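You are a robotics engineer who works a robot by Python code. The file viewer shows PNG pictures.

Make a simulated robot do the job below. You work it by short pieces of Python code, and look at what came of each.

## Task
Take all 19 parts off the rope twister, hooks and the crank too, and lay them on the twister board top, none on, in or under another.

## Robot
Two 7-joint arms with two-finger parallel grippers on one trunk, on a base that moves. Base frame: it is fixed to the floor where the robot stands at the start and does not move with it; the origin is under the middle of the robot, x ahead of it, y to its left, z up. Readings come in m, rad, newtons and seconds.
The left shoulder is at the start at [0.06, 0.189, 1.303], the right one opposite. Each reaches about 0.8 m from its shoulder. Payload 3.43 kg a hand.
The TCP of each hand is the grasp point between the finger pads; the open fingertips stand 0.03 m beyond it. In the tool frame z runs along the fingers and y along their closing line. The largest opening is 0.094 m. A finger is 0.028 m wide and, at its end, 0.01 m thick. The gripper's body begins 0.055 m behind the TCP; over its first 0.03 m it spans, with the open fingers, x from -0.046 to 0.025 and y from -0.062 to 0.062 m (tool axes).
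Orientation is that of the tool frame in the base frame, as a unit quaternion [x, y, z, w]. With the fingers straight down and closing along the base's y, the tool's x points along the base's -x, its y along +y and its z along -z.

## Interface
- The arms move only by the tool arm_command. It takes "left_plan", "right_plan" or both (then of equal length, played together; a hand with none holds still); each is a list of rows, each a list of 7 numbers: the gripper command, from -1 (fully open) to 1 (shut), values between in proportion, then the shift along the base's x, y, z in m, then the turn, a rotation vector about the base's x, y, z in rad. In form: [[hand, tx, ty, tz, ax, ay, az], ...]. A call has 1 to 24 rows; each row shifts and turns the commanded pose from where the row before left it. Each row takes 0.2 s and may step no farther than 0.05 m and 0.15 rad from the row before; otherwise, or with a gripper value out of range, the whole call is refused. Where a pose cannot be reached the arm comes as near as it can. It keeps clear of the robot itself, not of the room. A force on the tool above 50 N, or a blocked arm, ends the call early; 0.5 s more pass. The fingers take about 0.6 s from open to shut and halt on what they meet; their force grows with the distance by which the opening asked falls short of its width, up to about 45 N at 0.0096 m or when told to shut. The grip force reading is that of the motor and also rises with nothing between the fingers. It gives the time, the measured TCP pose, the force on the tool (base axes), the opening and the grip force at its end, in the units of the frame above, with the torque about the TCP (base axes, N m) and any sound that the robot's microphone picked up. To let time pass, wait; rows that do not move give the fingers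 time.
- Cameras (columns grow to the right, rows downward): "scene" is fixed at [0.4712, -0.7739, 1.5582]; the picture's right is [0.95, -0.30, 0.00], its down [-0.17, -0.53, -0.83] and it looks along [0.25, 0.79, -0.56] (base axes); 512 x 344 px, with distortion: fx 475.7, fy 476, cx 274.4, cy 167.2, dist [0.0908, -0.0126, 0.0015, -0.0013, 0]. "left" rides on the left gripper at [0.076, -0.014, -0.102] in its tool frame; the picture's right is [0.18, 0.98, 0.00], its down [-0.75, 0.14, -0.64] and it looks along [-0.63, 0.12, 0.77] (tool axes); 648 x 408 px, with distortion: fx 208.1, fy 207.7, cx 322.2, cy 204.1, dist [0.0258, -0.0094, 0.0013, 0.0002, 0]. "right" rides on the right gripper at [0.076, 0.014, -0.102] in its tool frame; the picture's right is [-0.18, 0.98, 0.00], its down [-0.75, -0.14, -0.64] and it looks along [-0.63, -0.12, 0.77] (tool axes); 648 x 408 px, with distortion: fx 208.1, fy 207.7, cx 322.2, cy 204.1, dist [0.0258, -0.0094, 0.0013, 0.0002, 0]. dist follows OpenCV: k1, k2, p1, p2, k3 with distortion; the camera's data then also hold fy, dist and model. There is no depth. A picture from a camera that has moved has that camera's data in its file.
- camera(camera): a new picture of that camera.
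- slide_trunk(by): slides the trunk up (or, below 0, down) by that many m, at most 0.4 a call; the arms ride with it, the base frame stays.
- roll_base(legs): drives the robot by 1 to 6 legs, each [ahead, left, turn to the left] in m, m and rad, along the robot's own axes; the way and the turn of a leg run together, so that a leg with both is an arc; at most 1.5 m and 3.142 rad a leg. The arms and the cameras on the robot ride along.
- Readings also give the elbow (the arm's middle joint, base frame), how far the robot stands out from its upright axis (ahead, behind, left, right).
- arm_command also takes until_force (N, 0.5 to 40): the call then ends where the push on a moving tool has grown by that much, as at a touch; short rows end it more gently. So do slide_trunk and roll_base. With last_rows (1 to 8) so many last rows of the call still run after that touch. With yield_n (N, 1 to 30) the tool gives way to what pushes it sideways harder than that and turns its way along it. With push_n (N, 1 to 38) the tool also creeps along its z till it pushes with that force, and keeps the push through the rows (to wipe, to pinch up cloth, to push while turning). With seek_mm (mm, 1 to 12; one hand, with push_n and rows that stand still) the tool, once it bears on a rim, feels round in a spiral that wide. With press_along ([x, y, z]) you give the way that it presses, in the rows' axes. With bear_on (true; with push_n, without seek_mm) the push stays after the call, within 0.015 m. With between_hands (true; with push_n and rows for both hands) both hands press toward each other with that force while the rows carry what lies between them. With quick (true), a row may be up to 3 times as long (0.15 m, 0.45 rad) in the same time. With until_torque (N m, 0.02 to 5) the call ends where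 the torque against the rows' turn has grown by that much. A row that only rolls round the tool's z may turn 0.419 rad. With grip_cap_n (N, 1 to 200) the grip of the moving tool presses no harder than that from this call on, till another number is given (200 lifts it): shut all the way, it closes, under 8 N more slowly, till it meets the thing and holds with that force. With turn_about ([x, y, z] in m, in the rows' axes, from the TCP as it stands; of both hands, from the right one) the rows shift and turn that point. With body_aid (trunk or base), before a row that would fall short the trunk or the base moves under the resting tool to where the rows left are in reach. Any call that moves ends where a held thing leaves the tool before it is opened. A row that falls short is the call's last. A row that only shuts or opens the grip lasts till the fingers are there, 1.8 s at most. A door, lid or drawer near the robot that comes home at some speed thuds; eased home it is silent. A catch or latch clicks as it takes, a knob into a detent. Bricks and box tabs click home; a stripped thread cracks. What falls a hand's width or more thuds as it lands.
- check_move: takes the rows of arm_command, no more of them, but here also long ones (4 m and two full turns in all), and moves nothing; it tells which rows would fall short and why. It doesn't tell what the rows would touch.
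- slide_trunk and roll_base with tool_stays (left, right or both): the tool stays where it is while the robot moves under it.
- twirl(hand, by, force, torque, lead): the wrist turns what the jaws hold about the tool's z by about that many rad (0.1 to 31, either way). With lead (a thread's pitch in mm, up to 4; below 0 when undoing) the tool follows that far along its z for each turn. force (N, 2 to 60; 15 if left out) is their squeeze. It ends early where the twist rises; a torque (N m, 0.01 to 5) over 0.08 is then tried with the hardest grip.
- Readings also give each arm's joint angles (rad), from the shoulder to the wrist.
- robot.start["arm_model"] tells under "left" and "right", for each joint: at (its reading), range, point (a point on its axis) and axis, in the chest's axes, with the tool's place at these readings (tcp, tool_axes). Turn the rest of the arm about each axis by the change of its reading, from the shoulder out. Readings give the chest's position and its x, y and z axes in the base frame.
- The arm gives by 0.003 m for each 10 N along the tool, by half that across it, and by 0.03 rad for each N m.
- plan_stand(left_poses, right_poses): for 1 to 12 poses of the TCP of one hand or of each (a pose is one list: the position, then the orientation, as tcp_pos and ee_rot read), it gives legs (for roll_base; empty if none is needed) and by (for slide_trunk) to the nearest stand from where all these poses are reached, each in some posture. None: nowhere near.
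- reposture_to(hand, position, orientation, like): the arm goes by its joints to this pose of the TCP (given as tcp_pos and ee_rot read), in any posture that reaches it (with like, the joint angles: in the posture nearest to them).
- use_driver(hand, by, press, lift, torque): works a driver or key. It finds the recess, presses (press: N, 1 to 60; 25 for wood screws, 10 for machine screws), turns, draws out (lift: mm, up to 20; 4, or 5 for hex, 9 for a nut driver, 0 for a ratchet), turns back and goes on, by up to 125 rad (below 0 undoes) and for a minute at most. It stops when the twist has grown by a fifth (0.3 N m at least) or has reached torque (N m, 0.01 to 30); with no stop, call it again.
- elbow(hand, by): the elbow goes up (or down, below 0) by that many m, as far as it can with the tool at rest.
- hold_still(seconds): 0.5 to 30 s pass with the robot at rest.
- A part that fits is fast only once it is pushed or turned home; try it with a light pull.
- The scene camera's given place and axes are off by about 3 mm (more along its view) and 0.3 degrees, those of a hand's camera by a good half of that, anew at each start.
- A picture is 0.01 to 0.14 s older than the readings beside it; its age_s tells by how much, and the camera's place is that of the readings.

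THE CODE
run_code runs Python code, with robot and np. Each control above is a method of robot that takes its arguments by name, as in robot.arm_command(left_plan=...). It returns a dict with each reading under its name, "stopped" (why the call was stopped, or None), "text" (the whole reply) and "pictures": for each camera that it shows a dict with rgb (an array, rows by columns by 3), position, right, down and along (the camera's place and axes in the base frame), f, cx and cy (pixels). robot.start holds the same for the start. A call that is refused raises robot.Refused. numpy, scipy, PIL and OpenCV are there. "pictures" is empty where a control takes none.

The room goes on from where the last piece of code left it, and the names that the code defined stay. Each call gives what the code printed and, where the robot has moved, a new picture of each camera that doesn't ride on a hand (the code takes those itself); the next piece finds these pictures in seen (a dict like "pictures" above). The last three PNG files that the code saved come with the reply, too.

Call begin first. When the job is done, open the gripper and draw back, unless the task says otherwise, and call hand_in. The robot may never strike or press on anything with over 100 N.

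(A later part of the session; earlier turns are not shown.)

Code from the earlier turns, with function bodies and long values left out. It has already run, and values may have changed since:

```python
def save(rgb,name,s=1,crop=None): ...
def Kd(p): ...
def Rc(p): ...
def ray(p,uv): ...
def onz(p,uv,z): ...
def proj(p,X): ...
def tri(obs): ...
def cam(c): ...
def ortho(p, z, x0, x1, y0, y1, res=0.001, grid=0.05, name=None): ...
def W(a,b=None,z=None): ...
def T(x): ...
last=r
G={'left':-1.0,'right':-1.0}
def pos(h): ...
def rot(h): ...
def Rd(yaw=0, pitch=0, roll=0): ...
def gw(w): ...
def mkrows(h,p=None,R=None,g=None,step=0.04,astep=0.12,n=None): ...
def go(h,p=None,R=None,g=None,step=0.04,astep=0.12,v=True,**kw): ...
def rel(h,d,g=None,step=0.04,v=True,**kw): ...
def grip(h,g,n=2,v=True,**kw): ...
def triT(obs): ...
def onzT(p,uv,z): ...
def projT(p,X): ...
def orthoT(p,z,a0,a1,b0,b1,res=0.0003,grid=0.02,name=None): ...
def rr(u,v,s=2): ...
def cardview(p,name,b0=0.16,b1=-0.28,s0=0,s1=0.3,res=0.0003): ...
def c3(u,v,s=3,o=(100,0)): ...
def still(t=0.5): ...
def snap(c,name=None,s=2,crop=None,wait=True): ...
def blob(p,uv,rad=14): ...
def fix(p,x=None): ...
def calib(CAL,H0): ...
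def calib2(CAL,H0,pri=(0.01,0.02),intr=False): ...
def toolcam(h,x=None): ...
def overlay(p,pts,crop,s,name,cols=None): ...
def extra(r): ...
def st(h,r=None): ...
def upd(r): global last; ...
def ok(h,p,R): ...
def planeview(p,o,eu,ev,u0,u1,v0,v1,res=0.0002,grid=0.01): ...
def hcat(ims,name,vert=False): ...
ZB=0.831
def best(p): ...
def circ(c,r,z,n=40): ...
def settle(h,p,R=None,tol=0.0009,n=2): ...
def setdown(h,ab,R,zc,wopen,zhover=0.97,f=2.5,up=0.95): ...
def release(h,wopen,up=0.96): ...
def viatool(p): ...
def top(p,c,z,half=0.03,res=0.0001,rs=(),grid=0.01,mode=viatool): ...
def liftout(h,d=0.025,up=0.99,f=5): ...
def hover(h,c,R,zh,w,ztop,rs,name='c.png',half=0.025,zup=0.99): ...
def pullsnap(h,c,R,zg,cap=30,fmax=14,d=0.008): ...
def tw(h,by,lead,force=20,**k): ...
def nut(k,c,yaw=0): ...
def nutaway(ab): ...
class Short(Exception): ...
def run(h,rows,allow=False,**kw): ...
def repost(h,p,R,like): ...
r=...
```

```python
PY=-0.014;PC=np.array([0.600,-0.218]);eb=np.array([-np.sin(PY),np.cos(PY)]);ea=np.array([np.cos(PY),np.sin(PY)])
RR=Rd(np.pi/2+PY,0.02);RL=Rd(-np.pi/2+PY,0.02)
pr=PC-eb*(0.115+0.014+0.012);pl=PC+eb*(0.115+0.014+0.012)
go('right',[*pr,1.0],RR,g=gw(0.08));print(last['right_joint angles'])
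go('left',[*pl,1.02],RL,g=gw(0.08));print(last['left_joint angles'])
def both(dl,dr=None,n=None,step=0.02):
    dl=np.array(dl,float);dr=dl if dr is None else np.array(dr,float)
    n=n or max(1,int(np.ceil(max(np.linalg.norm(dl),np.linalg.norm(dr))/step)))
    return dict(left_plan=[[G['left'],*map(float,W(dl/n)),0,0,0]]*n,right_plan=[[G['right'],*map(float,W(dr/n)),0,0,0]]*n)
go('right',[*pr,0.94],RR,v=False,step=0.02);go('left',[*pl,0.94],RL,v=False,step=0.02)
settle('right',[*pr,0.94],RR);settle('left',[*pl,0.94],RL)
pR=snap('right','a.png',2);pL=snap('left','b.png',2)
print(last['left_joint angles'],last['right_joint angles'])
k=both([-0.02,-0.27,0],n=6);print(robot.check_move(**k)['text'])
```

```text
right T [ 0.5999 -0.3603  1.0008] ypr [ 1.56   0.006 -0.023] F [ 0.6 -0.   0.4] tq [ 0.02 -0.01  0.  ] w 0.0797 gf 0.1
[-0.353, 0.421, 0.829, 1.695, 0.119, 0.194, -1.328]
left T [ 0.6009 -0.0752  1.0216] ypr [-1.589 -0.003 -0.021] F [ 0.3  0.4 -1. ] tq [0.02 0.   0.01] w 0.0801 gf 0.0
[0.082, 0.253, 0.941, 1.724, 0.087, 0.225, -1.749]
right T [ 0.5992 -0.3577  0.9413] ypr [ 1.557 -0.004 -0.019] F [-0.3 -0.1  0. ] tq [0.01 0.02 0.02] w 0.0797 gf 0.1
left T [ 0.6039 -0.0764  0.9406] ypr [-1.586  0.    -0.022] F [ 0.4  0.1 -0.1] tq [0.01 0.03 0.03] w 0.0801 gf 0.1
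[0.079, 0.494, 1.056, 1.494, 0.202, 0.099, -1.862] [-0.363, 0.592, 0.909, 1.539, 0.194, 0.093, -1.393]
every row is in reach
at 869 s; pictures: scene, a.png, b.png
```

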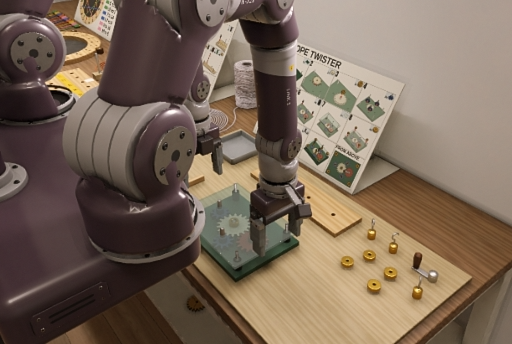

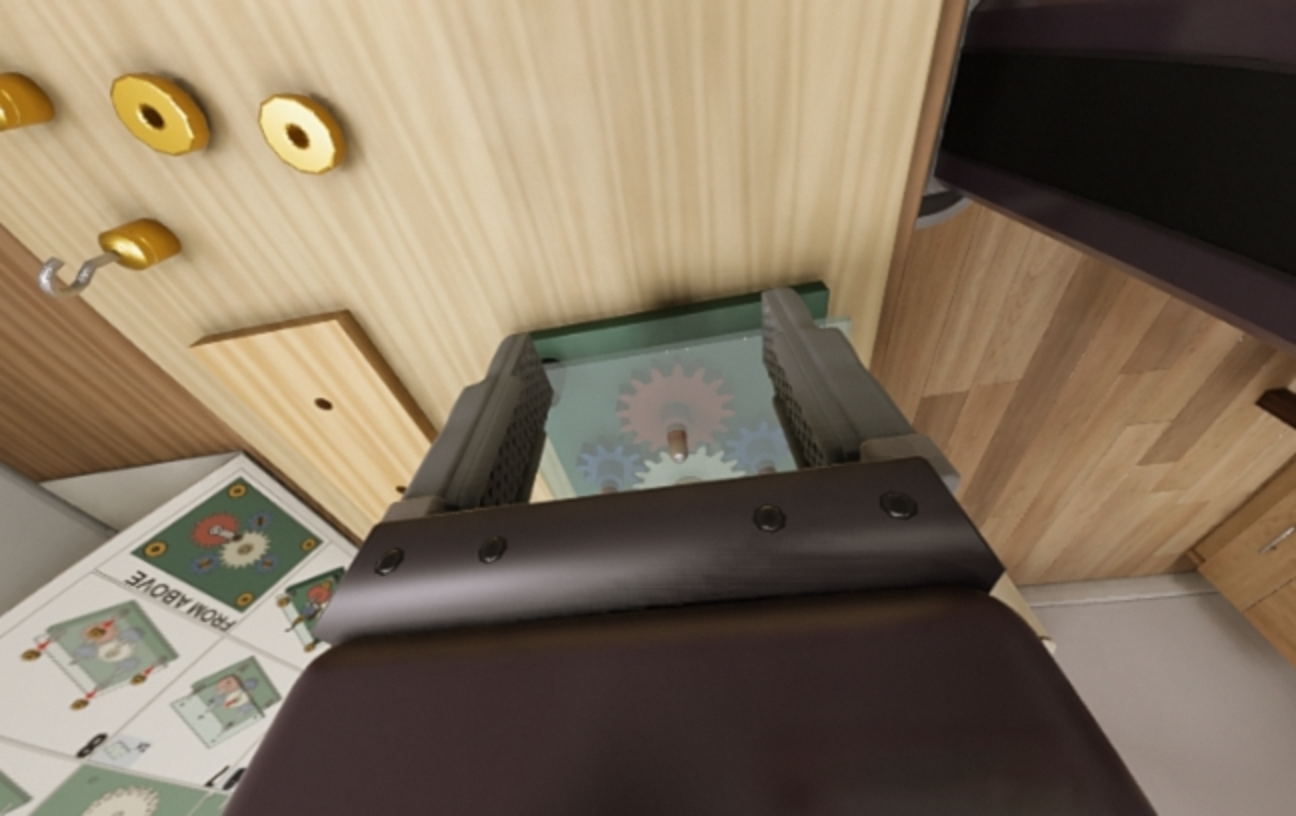

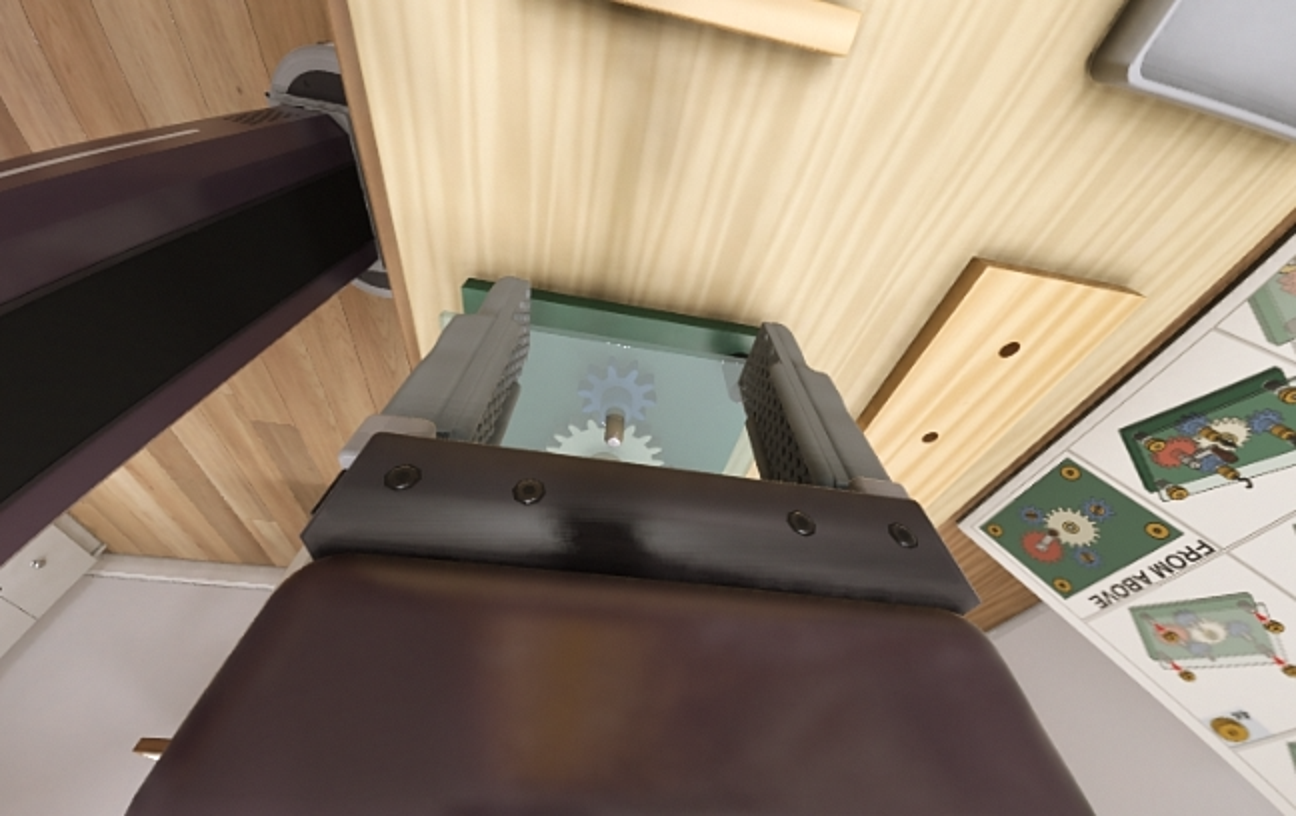

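```python
def arm2(k,**kw):
    r=upd(robot.arm_command(**k,**kw));extra(r);st('left');st('right');return r
r=arm2(both([0,0,0.05]))
r=upd(robot.roll_base(legs=[[-0.07,-0.04,0]],tool_stays='both'));extra(r);print(r['robot x, y, heading'],T([*last['robot x, y, heading'][:2],0]))
still();st('left');st('right');print(last['left_joint angles'],last['right_joint angles'],last['chest position'])
```

```text
left T [ 0.6035 -0.0766  0.9905] ypr [-1.586 -0.005 -0.018] F [ 0.4 -1.   0.4] tq [ 0.01 -0.    0.  ] w 0.0801 gf 0.1
right T [ 0.5991 -0.3588  0.9919] ypr [ 1.557 -0.004 -0.019] F [ 0.6 -0.4  0.5] tq [ 0.   -0.04 -0.01] w 0.0797 gf 0.0
[0.2859, -0.2315, 0.38] [ 0.1771 -0.3225  0.    ]
left T [ 0.6045 -0.077   0.9899] ypr [-1.586 -0.006 -0.016] F [ 0.  -0.   0.1] tq [-0.02 -0.    0.01] w 0.0801 gf 0.1
right T [ 0.5986 -0.3587  0.9905] ypr [ 1.555 -0.    -0.017] F [ 0.1 -0.2 -0.2] tq [-0.01 -0.01 -0.01] w 0.0797 gf 0.0
[0.166, 0.541, 0.826, 1.415, 0.038, 0.365, -1.784] [-0.396, 0.644, 0.686, 1.428, 0.045, 0.375, -1.208] [0.2865, -0.2306, 1.3033]
at 873 s; pictures: scene
```

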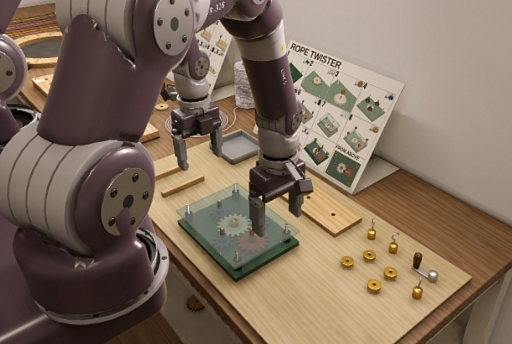

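```python
print(robot.check_move(**both([-0.02,-0.27,-0.125],n=6))['text'])
ZP=0.8985
for h,p,R in (('right',pr,RR),('left',pl,RL)):
    go(h,[*p,0.925],R,v=False,step=0.02)
    go(h,[*p,ZP],R,step=0.004,until_force=4,v=False);settle(h,[*p,ZP],R)
for h,s in (('right',1),('left',-1)):
    rel(h,[*(s*eb*0.007),0],step=0.003,v=False,until_force=3)
    r=rel(h,[*(s*eb*0.010),0],step=0.0006,until_force=2.5,v=False);still();st(h)
pR=snap('right','a.png',2,(130,60,520,270));pL=snap('left','b.png',2,(130,60,520,270))
```

```text
every row is in reach
right T [ 0.5984 -0.3605  0.8976] ypr [ 1.555 -0.003 -0.024] F [ 0.1  0.2 -0.2] tq [ 0.03 -0.    0.07] w 0.0797 gf 0.1
left T [ 0.6025 -0.0773  0.8983] ypr [-1.589 -0.003 -0.017] F [-0.1 -0.1  0.3] tq [ 0.01 -0.01  0.02] w 0.0801 gf 0.0
  >> stopped in row 13 (right hand): the force on the tool changed by as much as was asked; the commanded pose now lies on the row's line, as far along as the tool got
right T [ 0.5982 -0.3468  0.8966] ypr [ 1.56  -0.001 -0.02 ] F [ 0.1 -0.1  0.2] tq [0.01 0.01 0.01] w 0.0797 gf 0.1
  >> stopped in row 8 (left hand): the force on the tool changed by as much as was asked; the commanded pose now lies on the row's line, as far along as the tool got
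left T [ 0.6013 -0.0872  0.8978] ypr [-1.589 -0.003 -0.017] F [-0.7  0.4  0.1] tq [ 0.03 -0.01  0.02] w 0.0801 gf 0.1
at 892 s; pictures: scene, a.png, b.png
```

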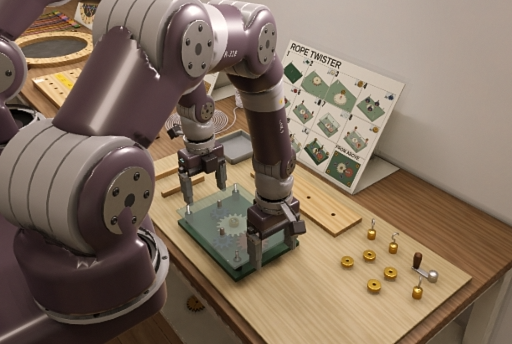

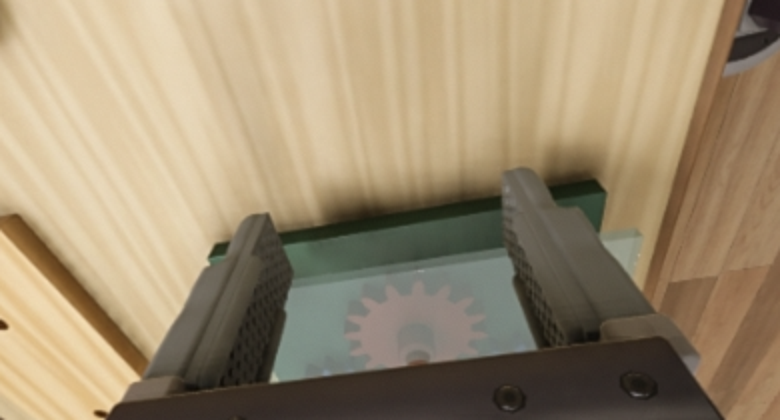

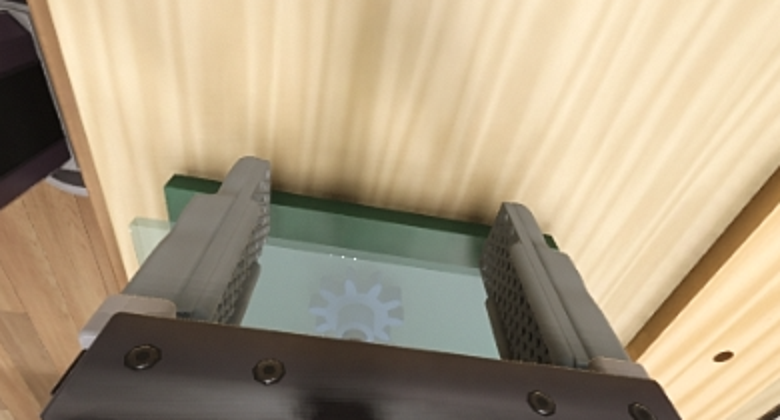

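```python
def carry(d,n,push=15,**kw):
    mid=(pos('left')-pos('right'))/2
    r=arm2(both(d,n=n),push_n=push,between_hands=True,turn_about=[float(x) for x in mid],**kw);return r
r=carry([0,0,0],8)
still();st('left');st('right')
```

```text
left T [ 0.6034 -0.0881  0.8981] ypr [-1.589 -0.001 -0.006] F [-0.6 13.6 -0.4] tq [ 0.38  0.07 -0.15] w 0.0801 gf 0.1
right T [ 0.5966 -0.3467  0.8966] ypr [ 1.553  0.003 -0.008] F [  0.9 -13.8   1.5] tq [-0.34 -0.07 -0.13] w 0.0797 gf 0.1
left T [ 0.6034 -0.0881  0.8981] ypr [-1.589 -0.001 -0.006] F [-0.2 15.  -0. ] tq [ 0.34  0.11 -0.11] w 0.0801 gf 0.1
right T [ 0.5966 -0.3467  0.8966] ypr [ 1.553  0.003 -0.008] F [  1.2 -14.7   1.4] tq [-0.32 -0.16 -0.11] w 0.0797 gf 0.0
at 895 s; pictures: scene
```

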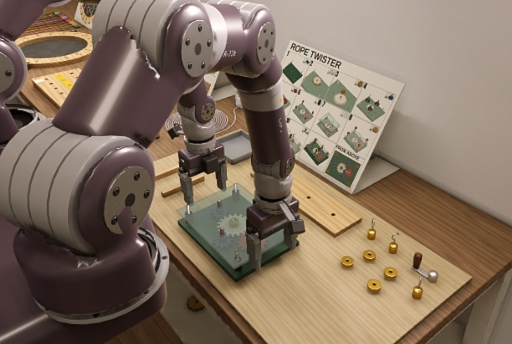

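```python
r=carry([0,0,0.010],10)
still();st('left');st('right')
pR=snap('right','a.png',2,(130,60,520,270));pL=snap('left','b.png',2,(130,60,520,270));s=snap('scene','c.png',6,(160,160,320,290))
```

```text
left T [ 0.6039 -0.0894  0.908 ] ypr [-1.589 -0.003 -0.007] F [-0.4 14.8 -1.1] tq [ 0.46  0.08 -0.08] w 0.0801 gf 0.1
right T [ 0.5964 -0.3467  0.9058] ypr [ 1.553  0.002 -0.006] F [  1.1 -15.3  -1.2] tq [-0.36 -0.1  -0.07] w 0.0797 gf 0.1
left T [ 0.6039 -0.0894  0.908 ] ypr [-1.589 -0.003 -0.007] F [-0.2 14.9 -1. ] tq [ 0.39  0.12 -0.09] w 0.0801 gf 0.1
right T [ 0.5964 -0.3467  0.9058] ypr [ 1.553  0.005 -0.007] F [  0.5 -15.2  -1.4] tq [-0.35 -0.11 -0.12] w 0.0797 gf 0.1
at 899 s; pictures: scene, a.png, b.png, c.png
```

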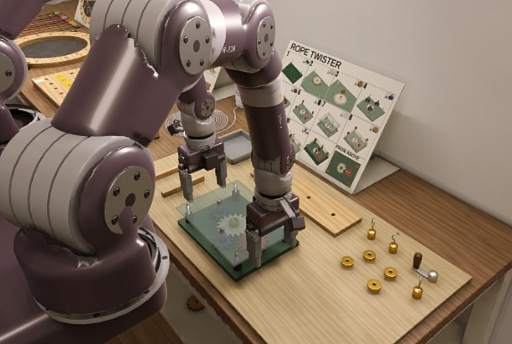

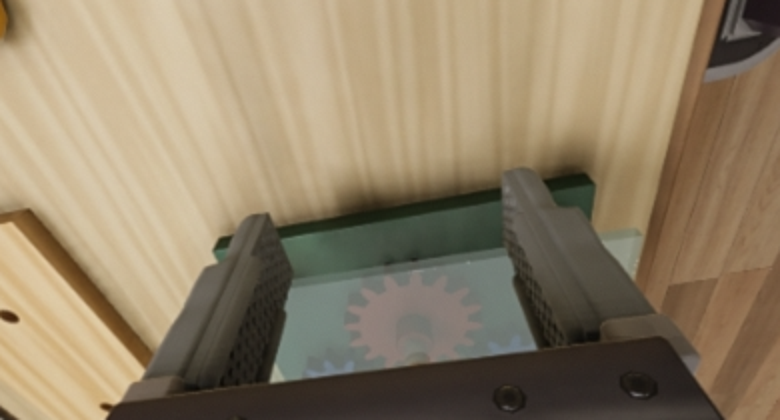

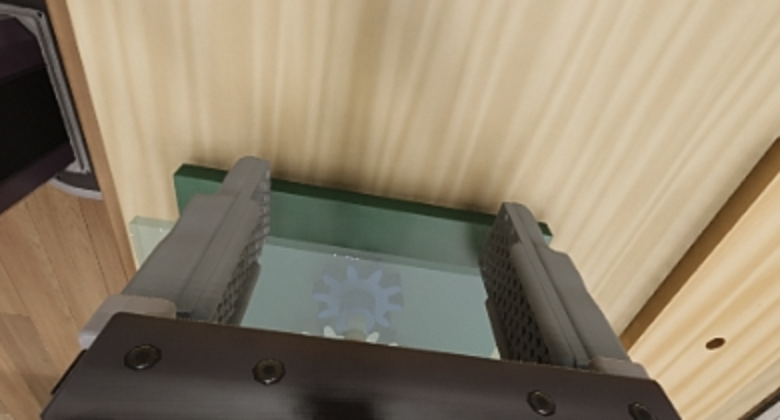

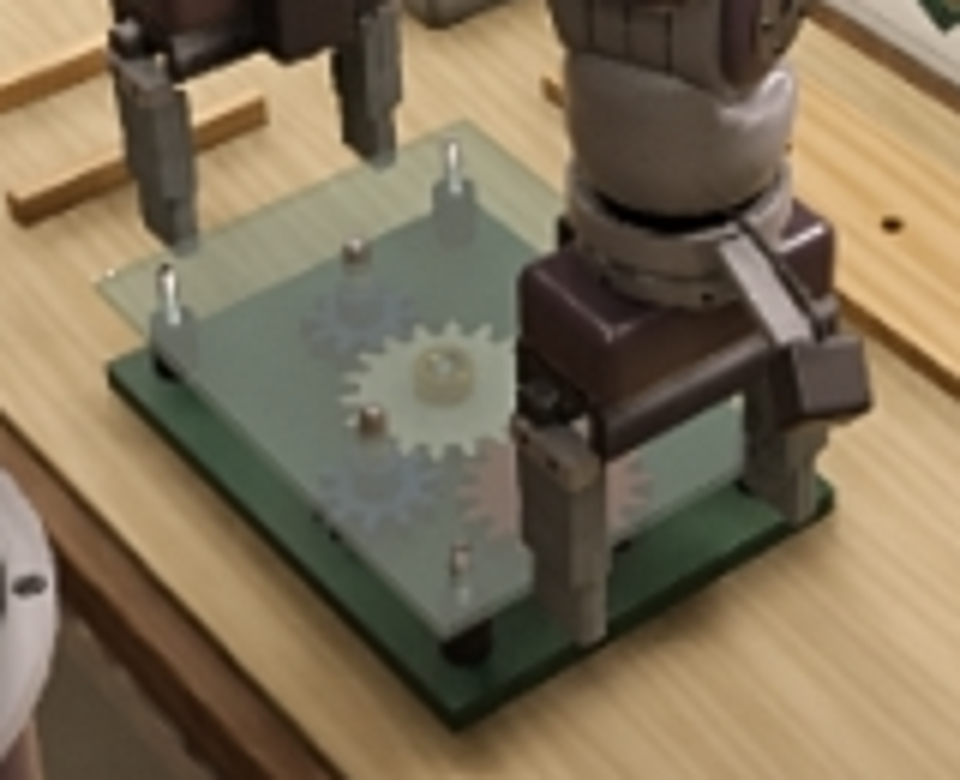

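```python
r=carry([0,0,0.018],16)
r=carry([0,0,0.022],8)
still();st('left');st('right')
pR=snap('right','a.png',2,(130,60,520,270));pL=snap('left','b.png',2,(130,60,520,270));s=snap('scene','c.png',6,(160,160,320,290))
```

```text
left T [ 0.6032 -0.0882  0.9263] ypr [-1.589 -0.004 -0.005] F [-0.  14.3 -1.2] tq [ 0.42  0.09 -0.09] w 0.0801 gf 0.0
right T [ 0.5978 -0.3478  0.9229] ypr [ 1.553  0.002 -0.006] F [  0.8 -15.9  -0.6] tq [-0.38 -0.07 -0.1 ] w 0.0797 gf 0.0
left T [ 0.6033 -0.0883  0.9478] ypr [-1.589 -0.004 -0.008] F [-0.4 14.8 -1.1] tq [ 0.39  0.12 -0.03] w 0.0801 gf 0.1
right T [ 0.5979 -0.3453  0.9463] ypr [ 1.553  0.002 -0.006] F [  0.3 -15.7  -1.3] tq [-0.34 -0.09 -0.09] w 0.0797 gf 0.1
left T [ 0.6034 -0.0884  0.9477] ypr [-1.589 -0.004 -0.008] F [-0.5 14.5 -1.6] tq [ 0.39  0.09 -0.05] w 0.0801 gf 0.0
right T [ 0.598  -0.3453  0.9463] ypr [ 1.553  0.002 -0.006] F [  0.  -14.9  -1.5] tq [-0.38 -0.09 -0.08] w 0.0797 gf 0.0
at 907 s; pictures: scene, a.png, b.png, c.png
```

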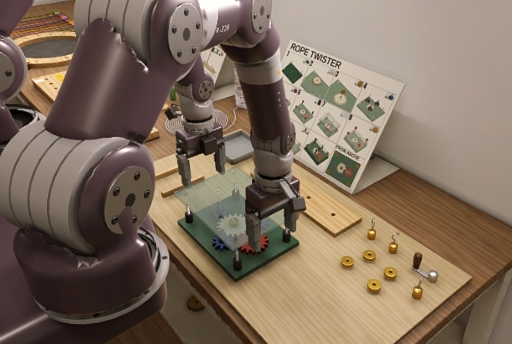

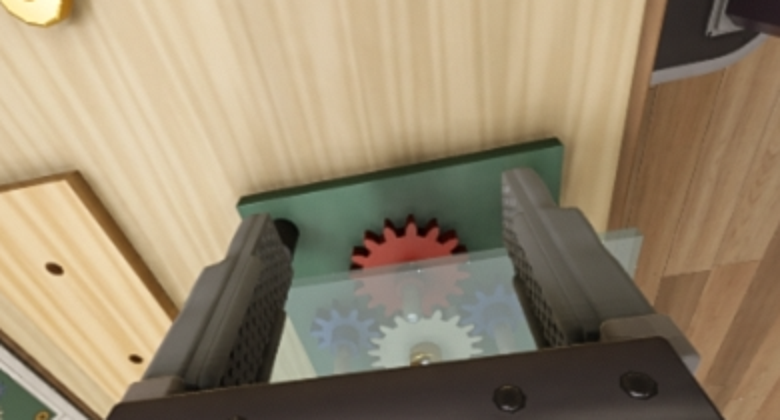

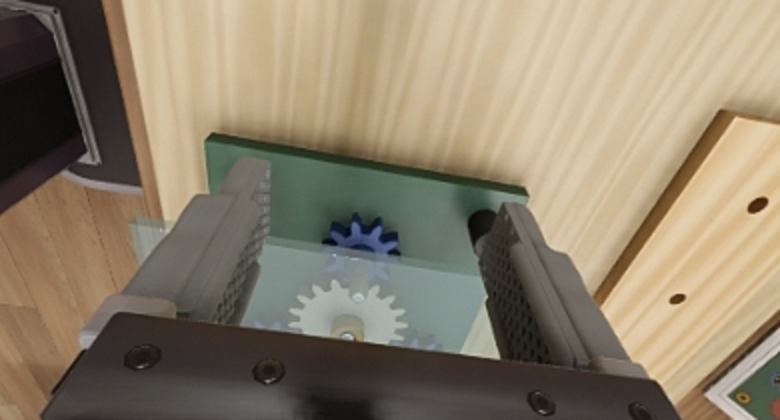

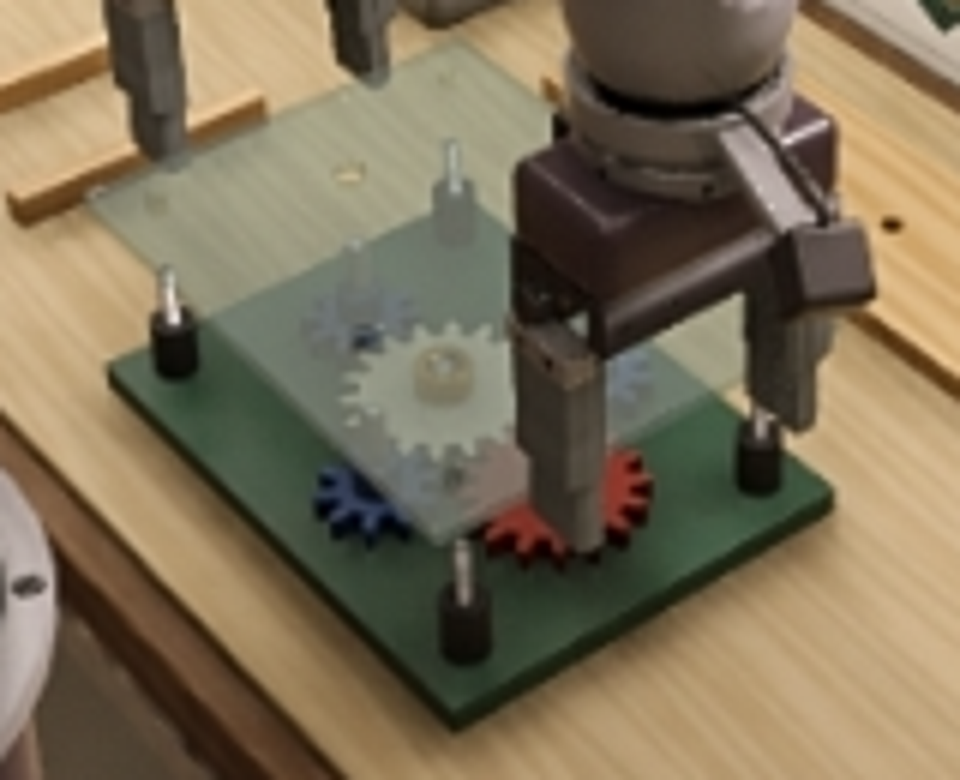

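```python
r=carry([0,0,0.008],3)
r=carry([-0.0085,-0.1365,0],18)
assert not r['stopped'] and 'out of reach' not in r['text']
r=carry([-0.0085,-0.1365,0],18)
still();st('left');st('right');print(last['left_joint angles'],last['right_joint angles'])
pR=snap('right','a.png',2,(130,0,520,270));pL=snap('left','b.png',2,(130,0,520,270))
```

```text
left T [ 0.6035 -0.0894  0.9556] ypr [-1.586 -0.004 -0.008] F [ 0.5 14.7 -1.1] tq [ 0.35  0.09 -0.08] w 0.0801 gf 0.2
right T [ 0.5975 -0.3479  0.9532] ypr [ 1.553  0.002 -0.006] F [ -0.6 -15.1  -1.1] tq [-0.33 -0.1  -0.06] w 0.0797 gf 0.1
left T [ 0.594  -0.2261  0.9551] ypr [-1.585 -0.005 -0.006] F [ 0.7 11.7 -1.6] tq [0.33 0.03 0.1 ] w 0.0801 gf 0.2
right T [ 0.5885 -0.4843  0.9543] ypr [ 1.56  -0.004 -0.015] F [ -0.7 -12.3  -1.4] tq [-0.32 -0.04  0.05] w 0.0798 gf 0.0
left T [ 0.584  -0.3617  0.9534] ypr [-1.579 -0.007 -0.004] F [ 1.8 12.  -0.2] tq [0.31 0.08 0.24] w 0.0802 gf 0.5
right T [ 0.5816 -0.6213  0.9555] ypr [ 1.564 -0.007 -0.014] F [ -1.9 -11.5  -1.5] tq [-0.32 -0.09  0.15] w 0.0798 gf 0.4
left T [ 0.584  -0.3614  0.9535] ypr [-1.579 -0.008 -0.006] F [ 1.7 11.5 -1. ] tq [0.31 0.11 0.25] w 0.0802 gf 0.7
right T [ 0.5815 -0.6211  0.9556] ypr [ 1.564 -0.007 -0.014] F [ -1.3 -11.6  -1.4] tq [-0.33 -0.12  0.19] w 0.0798 gf 0.1
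[-0.571, 0.777, 0.716, 1.234, 0.021, 0.417, -1.021] [0.304, 0.649, 0.801, 1.436, 0.058, 0.25, -1.927]
at 917 s; pictures: scene, a.png, b.png
```

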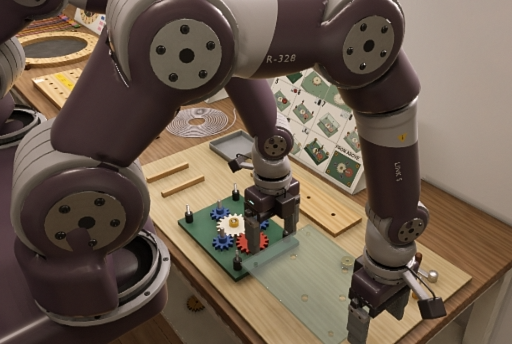

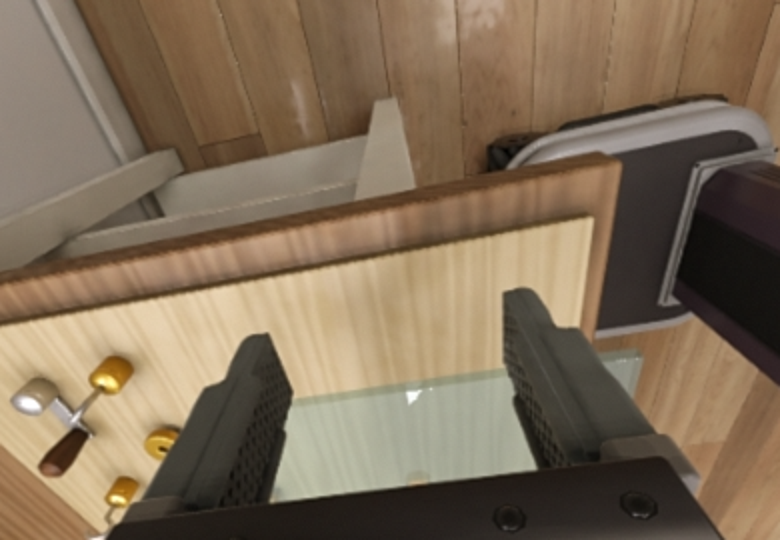

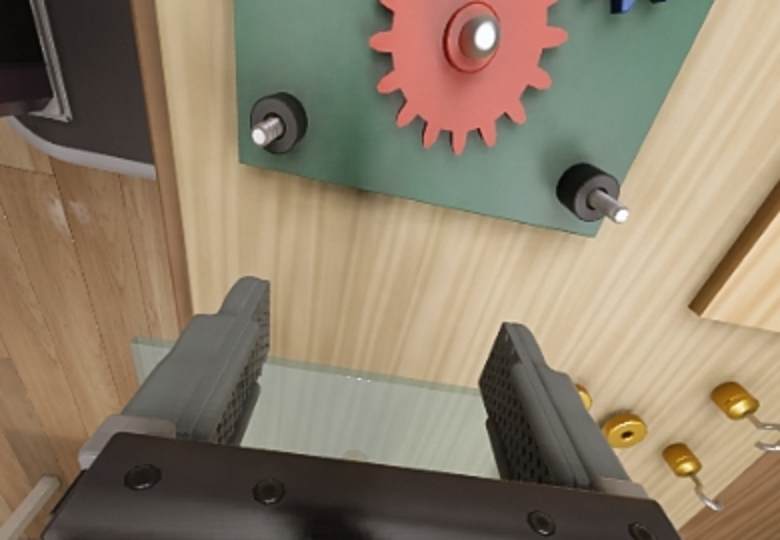

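```python
r=carry([0,0.002,-0.06],15)
assert not r['stopped'] and 'out of reach' not in r['text']
still();zl,zr=T(pos('left'))[2],T(pos('right'))[2]
mid=(pos('left')-pos('right'))/2
r=arm2(both([0,0,0.866-zl],[0,0,0.866-zr],n=14),push_n=15,between_hands=True,turn_about=[float(x) for x in mid])
still();st('left');st('right')
pR=snap('right','a.png',2,(130,0,520,270));pL=snap('left','b.png',2,(130,0,520,270))
```

```text
left T [ 0.5831 -0.3592  0.8955] ypr [-1.579 -0.008 -0.003] F [ 1.  14.5 -0.5] tq [0.32 0.12 0.26] w 0.0802 gf 0.8
right T [ 0.5807 -0.6181  0.8953] ypr [ 1.564 -0.005 -0.011] F [ -2.5 -14.9  -1.4] tq [-0.41 -0.15  0.2 ] w 0.0798 gf 0.9
left T [ 0.582  -0.3604  0.8653] ypr [-1.577 -0.009 -0.001] F [ 1.9 15.  -1.3] tq [0.38 0.03 0.25] w 0.0802 gf 0.5
right T [ 0.5793 -0.6187  0.8663] ypr [ 1.563 -0.005 -0.011] F [ -2.1 -15.9  -0.7] tq [-0.37 -0.09  0.28] w 0.0798 gf 0.5
left T [ 0.5821 -0.3603  0.8654] ypr [-1.577 -0.009 -0.001] F [ 2.5 14.7 -1.4] tq [0.38 0.02 0.25] w 0.0802 gf 0.6
right T [ 0.5793 -0.6186  0.8664] ypr [ 1.563 -0.007 -0.012] F [ -2.2 -14.8  -1.5] tq [-0.4  -0.08  0.25] w 0.0798 gf 0.3
at 926 s; pictures: scene, a.png, b.png
```

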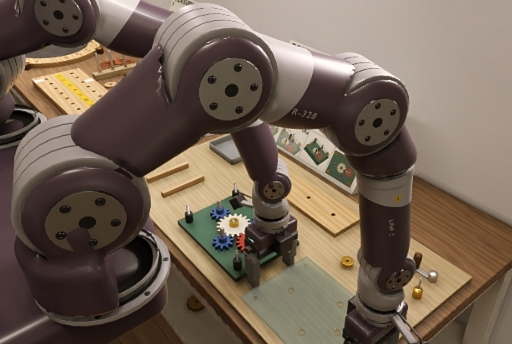

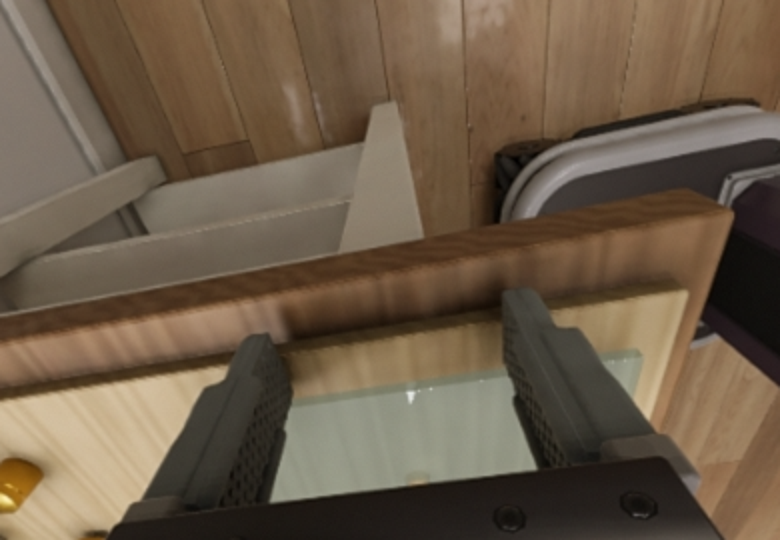

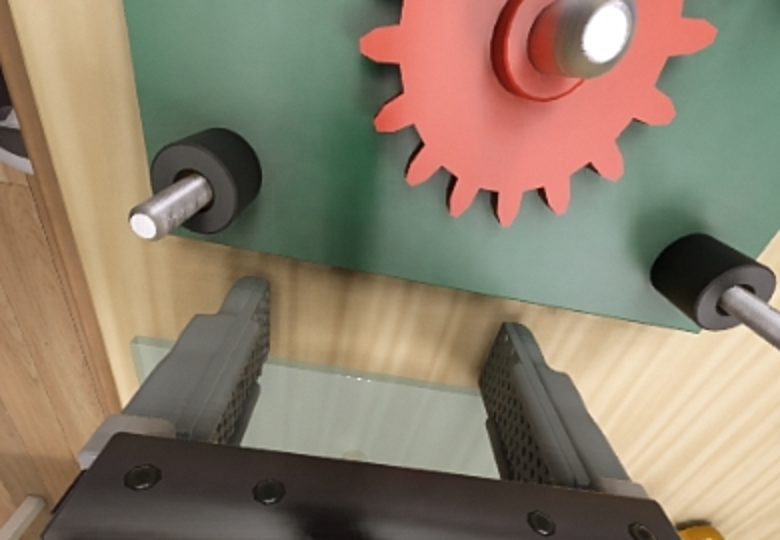

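```python
mid=(pos('left')-pos('right'))/2
r=arm2(both([0,0,-0.0035],[0,0,-0.0045],n=7),push_n=12,between_hands=True,turn_about=[float(x) for x in mid])
r=arm2(both([0,0.006,0],[0,-0.007,0],n=12))
still();st('left');st('right')
if abs(T(last['left_mean force'])[1])<2 and abs(T(last['right_mean force'])[1])<2:
    r=arm2(both([0,0,0.02],n=5))
    r=arm2(both([0,0,0.11],n=5))
pR=snap('right','a.png',2,(100,0,550,270));pL=snap('left','b.png',2,(100,0,550,270))
```

```text
left T [ 0.5829 -0.3599  0.8622] ypr [-1.576 -0.011 -0.005] F [ 2.  11.2 -1. ] tq [0.29 0.13 0.27] w 0.0802 gf 0.7
right T [ 0.5795 -0.6181  0.8625] ypr [ 1.563 -0.005 -0.013] F [ -0.6 -13.1   1.5] tq [-0.36 -0.03  0.27] w 0.0798 gf 0.4
left T [ 0.5834 -0.3557  0.8629] ypr [-1.589 -0.002 -0.018] F [-0.6  0.2 -0.2] tq [-0.01  0.02 -0.03] w 0.0801 gf 0.1
right T [ 0.5788 -0.6204  0.8613] ypr [ 1.557  0.001 -0.023] F [-0.2 -0.9  0.7] tq [-0.01  0.05  0.03] w 0.0797 gf 0.0
left T [ 0.5833 -0.3557  0.8629] ypr [-1.589 -0.002 -0.018] F [-0.2 -0.1  0.2] tq [-0.01  0.01 -0.02] w 0.0801 gf 0.0
right T [ 0.5788 -0.6203  0.8613] ypr [ 1.557  0.001 -0.023] F [ 0.1 -0.1  0.8] tq [ 0.01  0.04 -0.01] w 0.0797 gf 0.0
left T [ 0.583  -0.3537  0.8828] ypr [-1.589 -0.002 -0.018] F [0.2 0.7 0.4] tq [-0.02 -0.01  0.  ] w 0.0801 gf 0.1
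right T [ 0.5801 -0.621   0.8818] ypr [ 1.555 -0.001 -0.023] F [-0.7 -0.1  0.2] tq [-0.01  0.02  0.  ] w 0.0797 gf 0.1
left T [ 0.5834 -0.3548  0.9936] ypr [-1.589 -0.001 -0.02 ] F [0.2 0.4 0.2] tq [ 0.04  0.04 -0.01] w 0.0801 gf 0.1
right T [ 0.5785 -0.6198  0.9917] ypr [ 1.557 -0.005 -0.025] F [0.5 0.4 0.4] tq [-0.01 -0.02  0.02] w 0.0797 gf 0.1
at 935 s; pictures: scene, a.png, b.png
```

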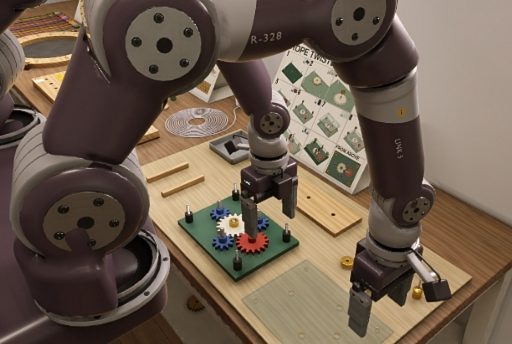

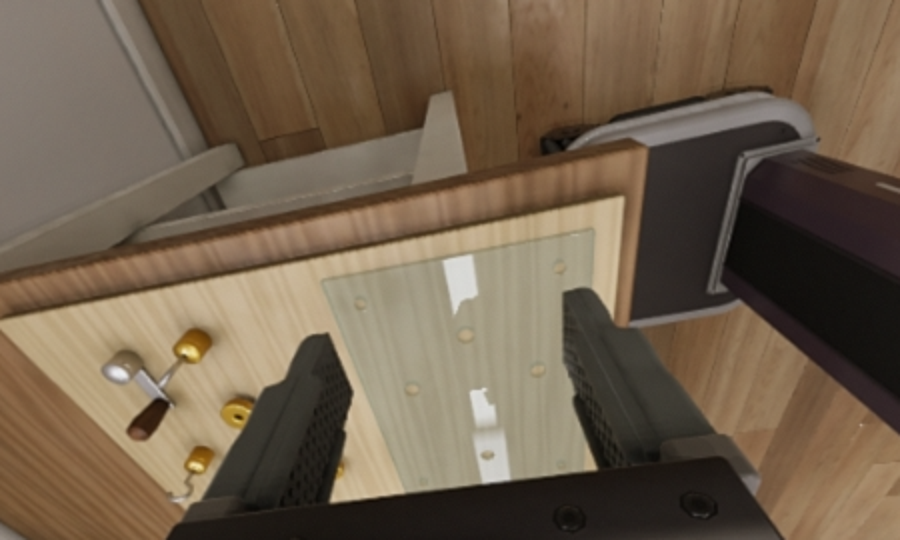

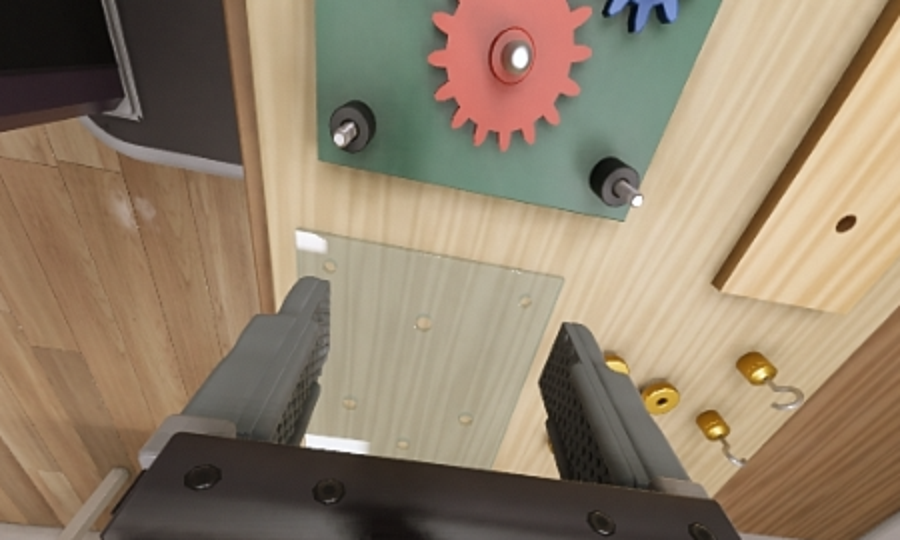

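```python
go('left',[0.62,-0.02,1.06],Rd(0),g=-1)
pL=snap('left');orthoT(pL,ZB,0.46,0.90,-0.25,0.20,0.0005,0.05,'b.png')
go('left',[0.52,0.12,1.10],Rd(0))
SP=np.array([0.5343,-0.3125])
p=hover('right',SP,Rd(0),0.935,0.036,0.870,(0.003,0.009),zup=0.98)
```

```text
left T [ 0.6211 -0.0186  1.0603] ypr [-0.001 -0.    -0.002] F [ 0.4 -0.2  0.6] tq [ 0.04 -0.01 -0.02] w 0.094 gf 0.0
left T [0.5209 0.1195 1.0992] ypr [-0.001 -0.004  0.001] F [ 0.1  0.2 -0.3] tq [-0.   -0.01 -0.01] w 0.094 gf 0.1
right T [ 0.535  -0.3116  0.9341] ypr [-0.006  0.002  0.002] F [-0.2 -0.1  0.1] tq [-0.02 -0.01  0.04] w 0.0356 gf 0.0
at 949 s; pictures: scene, b.png, c.png
```

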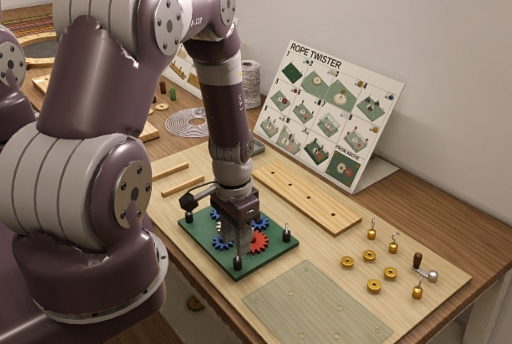

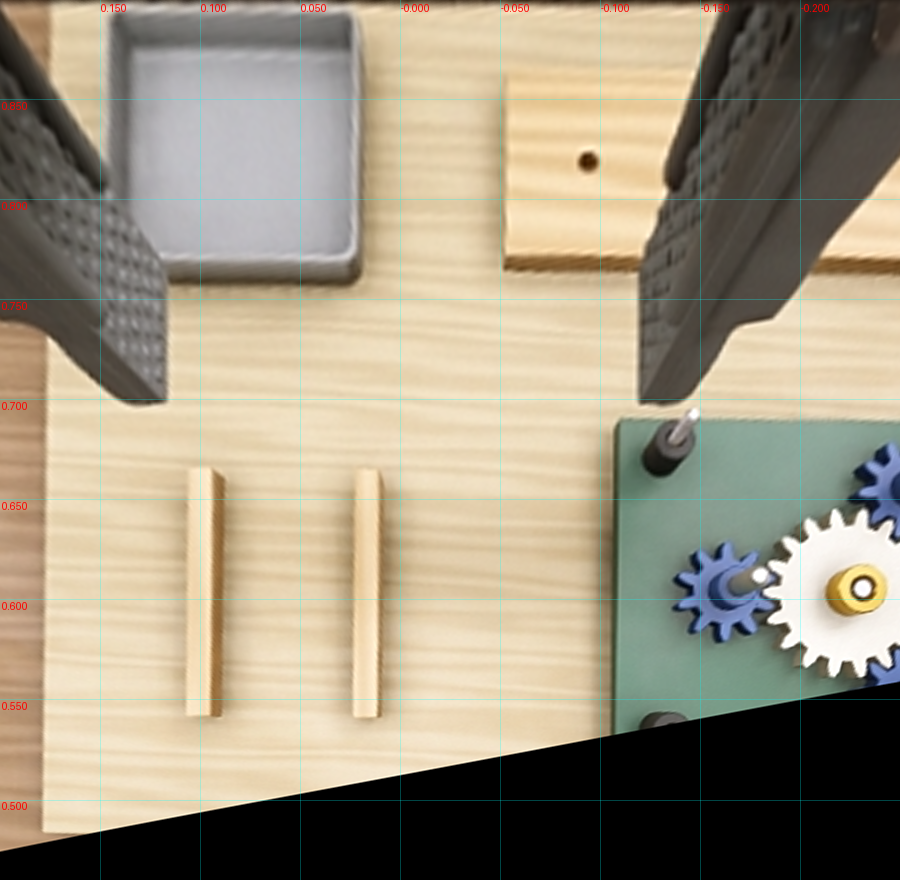

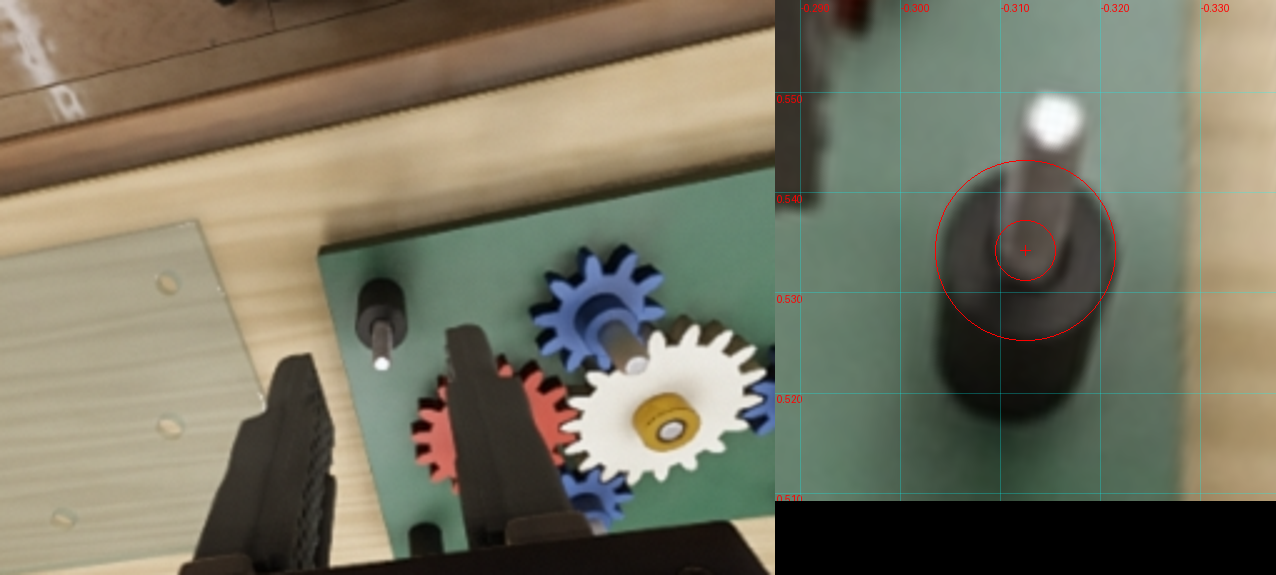

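```python
def take(h,c,R,zg,lift,cap=15,fstop=7,wmin=0.004):
    r=go(h,[*c,zg+0.006],R,step=0.005,until_force=5,v=False)
    if r['stopped']: st(h);return False
    r=go(h,[*c,zg],R,step=0.002,until_force=5,v=False)
    settle(h,[*c,zg],R,n=1)
    grip(h,1,n=6,grip_cap_n=cap,v=False);still();st(h)
    if last[h+'_grip_width']<wmin: return False
    r=rel(h,[0,0,lift],step=0.003,until_force=fstop,v=False);still();st(h)
    return not r['stopped']
def put(h,ab,R,zc,wopen,zt=0.98):
    q=T(pos(h));go(h,[q[0],q[1],zt],v=False)
    snap(h,'b.png',2,(150,20,500,250))
    assert last[h+'_grasp_force']>3 and last[h+'_grip_width']>0.004
    setdown(h,ab,R,zc,wopen,zhover=zt)
    release(h,wopen,up=0.97)
    snap(h,'a.png',2,(150,20,500,250))
print(ok('right',[0.722,-0.375,0.868],Rd(0)),ok('right',[0.722,-0.32,0.98],Rd(0)),ok('right',[0.722,-0.32,0.868],Rd(0)))
if take('right',np.array([0.5340,-0.3127]),Rd(0),0.883,0.056):
    put('right',(0.722,-0.375),Rd(0),0.868,0.032)
```

```text
True True True
right T [ 0.5334 -0.3132  0.8829] ypr [-0.004 -0.007 -0.003] F [ 0.1 -0.2 -0.1] tq [0.03 0.01 0.03] w 0.0356 gf 0.2
right T [ 0.5343 -0.3122  0.8838] ypr [0.002 0.002 0.002] F [ 0.3  0.5 -0.1] tq [0.02 0.01 0.01] w 0.0174 gf 12.5
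right T [ 0.5322 -0.3108  0.9397] ypr [0.002 0.002 0.002] F [-0.2  0.2 -0.5] tq [ 0.02 -0.02  0.  ] w 0.0174 gf 12.5
right T [ 0.7218 -0.3763  0.8742] ypr [ 0.002  0.002 -0.002] F [0.2 0.  0.1] tq [ 0.02 -0.01  0.04] w 0.0174 gf 12.2
  >> stopped in row 11 (right hand): the force on the tool changed by as much as was asked; the commanded pose now lies on the row's line, as far along as the tool got
right T [ 0.7212 -0.3742  0.8675] ypr [ 0.002  0.002 -0.002] F [0.1 0.3 0.7] tq [-0.02 -0.    0.01] w 0.0174 gf 12.3
right T [ 0.7212 -0.3742  0.8675] ypr [ 0.002  0.002 -0.002] F [-0.  -0.   0.2] tq [ 0.02 -0.01  0.01] w 0.0174 gf 12.4
right T [ 0.7217 -0.3734  0.8668] ypr [0.002 0.    0.   ] F [ 0.  -0.  -0.1] tq [0.01 0.02 0.01] w 0.0324 gf 0.1
at 974 s; pictures: scene, b.png, a.png
```

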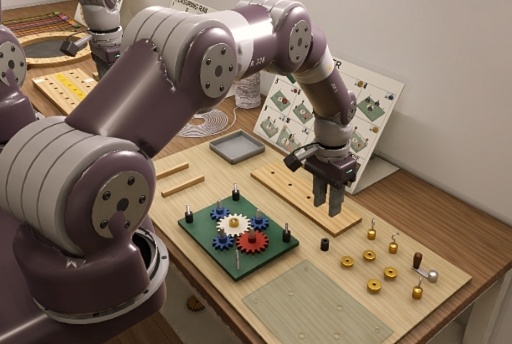

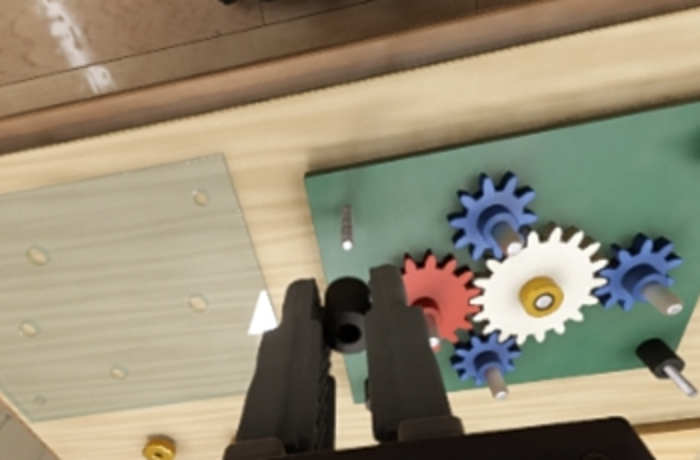

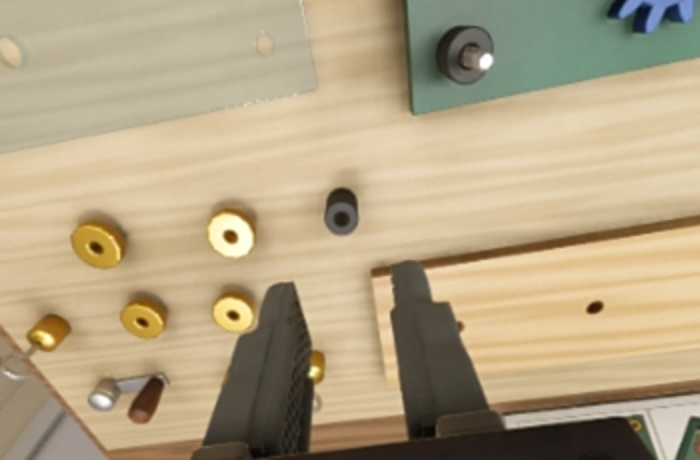

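```python
SP=np.array([0.6633,-0.3142])
p=hover('right',SP,Rd(0),0.935,0.036,0.870,(0.003,0.009),zup=0.97)
if take('right',SP,Rd(0),0.883,0.056):
    put('right',(0.724,-0.318),Rd(0),0.868,0.032)
```

```text
right T [ 0.6639 -0.3148  0.9347] ypr [ 0.002 -0.    -0.002] F [-0.  -0.1 -0. ] tq [ 0.01 -0.01  0.01] w 0.0362 gf 0.1
right T [ 0.6628 -0.3149  0.8843] ypr [ 0.004  0.004 -0.003] F [-0.1 -0.3 -0.4] tq [ 0.03 -0.    0.  ] w 0.0362 gf 0.0
right T [ 0.663  -0.3155  0.8826] ypr [ 0.004  0.004 -0.003] F [ 0.2  2.  -0.5] tq [ 0.04 -0.03  0.  ] w 0.0172 gf 13.1
right T [ 0.6645 -0.3149  0.9384] ypr [ 0.004  0.002 -0.   ] F [-0.3 -0.  -0.3] tq [0.01 0.02 0.03] w 0.0172 gf 12.3
right T [ 0.7246 -0.3165  0.8748] ypr [ 0.002  0.002 -0.   ] F [-0.3 -0.2 -0.1] tq [-0.01 -0.02  0.  ] w 0.0172 gf 12.8
  >> stopped in row 8 (right hand): the force on the tool changed by as much as was asked; the commanded pose now lies on the row's line, as far along as the tool got
right T [ 0.7243 -0.318   0.8664] ypr [ 0.002  0.002 -0.   ] F [ 0.5 -0.3  0.2] tq [-0.   -0.01  0.02] w 0.0172 gf 12.6
right T [ 0.7235 -0.3173  0.8668] ypr [ 0.002  0.002 -0.   ] F [-0.   0.1  0.6] tq [-0.05 -0.01  0.  ] w 0.0172 gf 12.0
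right T [ 0.7252 -0.3185  0.8665] ypr [ 0.002 -0.001  0.004] F [ 0.1 -0.   0.1] tq [ 0.02 -0.01 -0.01] w 0.0325 gf 0.1
at 1004 s; pictures: scene, c.png, b.png, a.png
```

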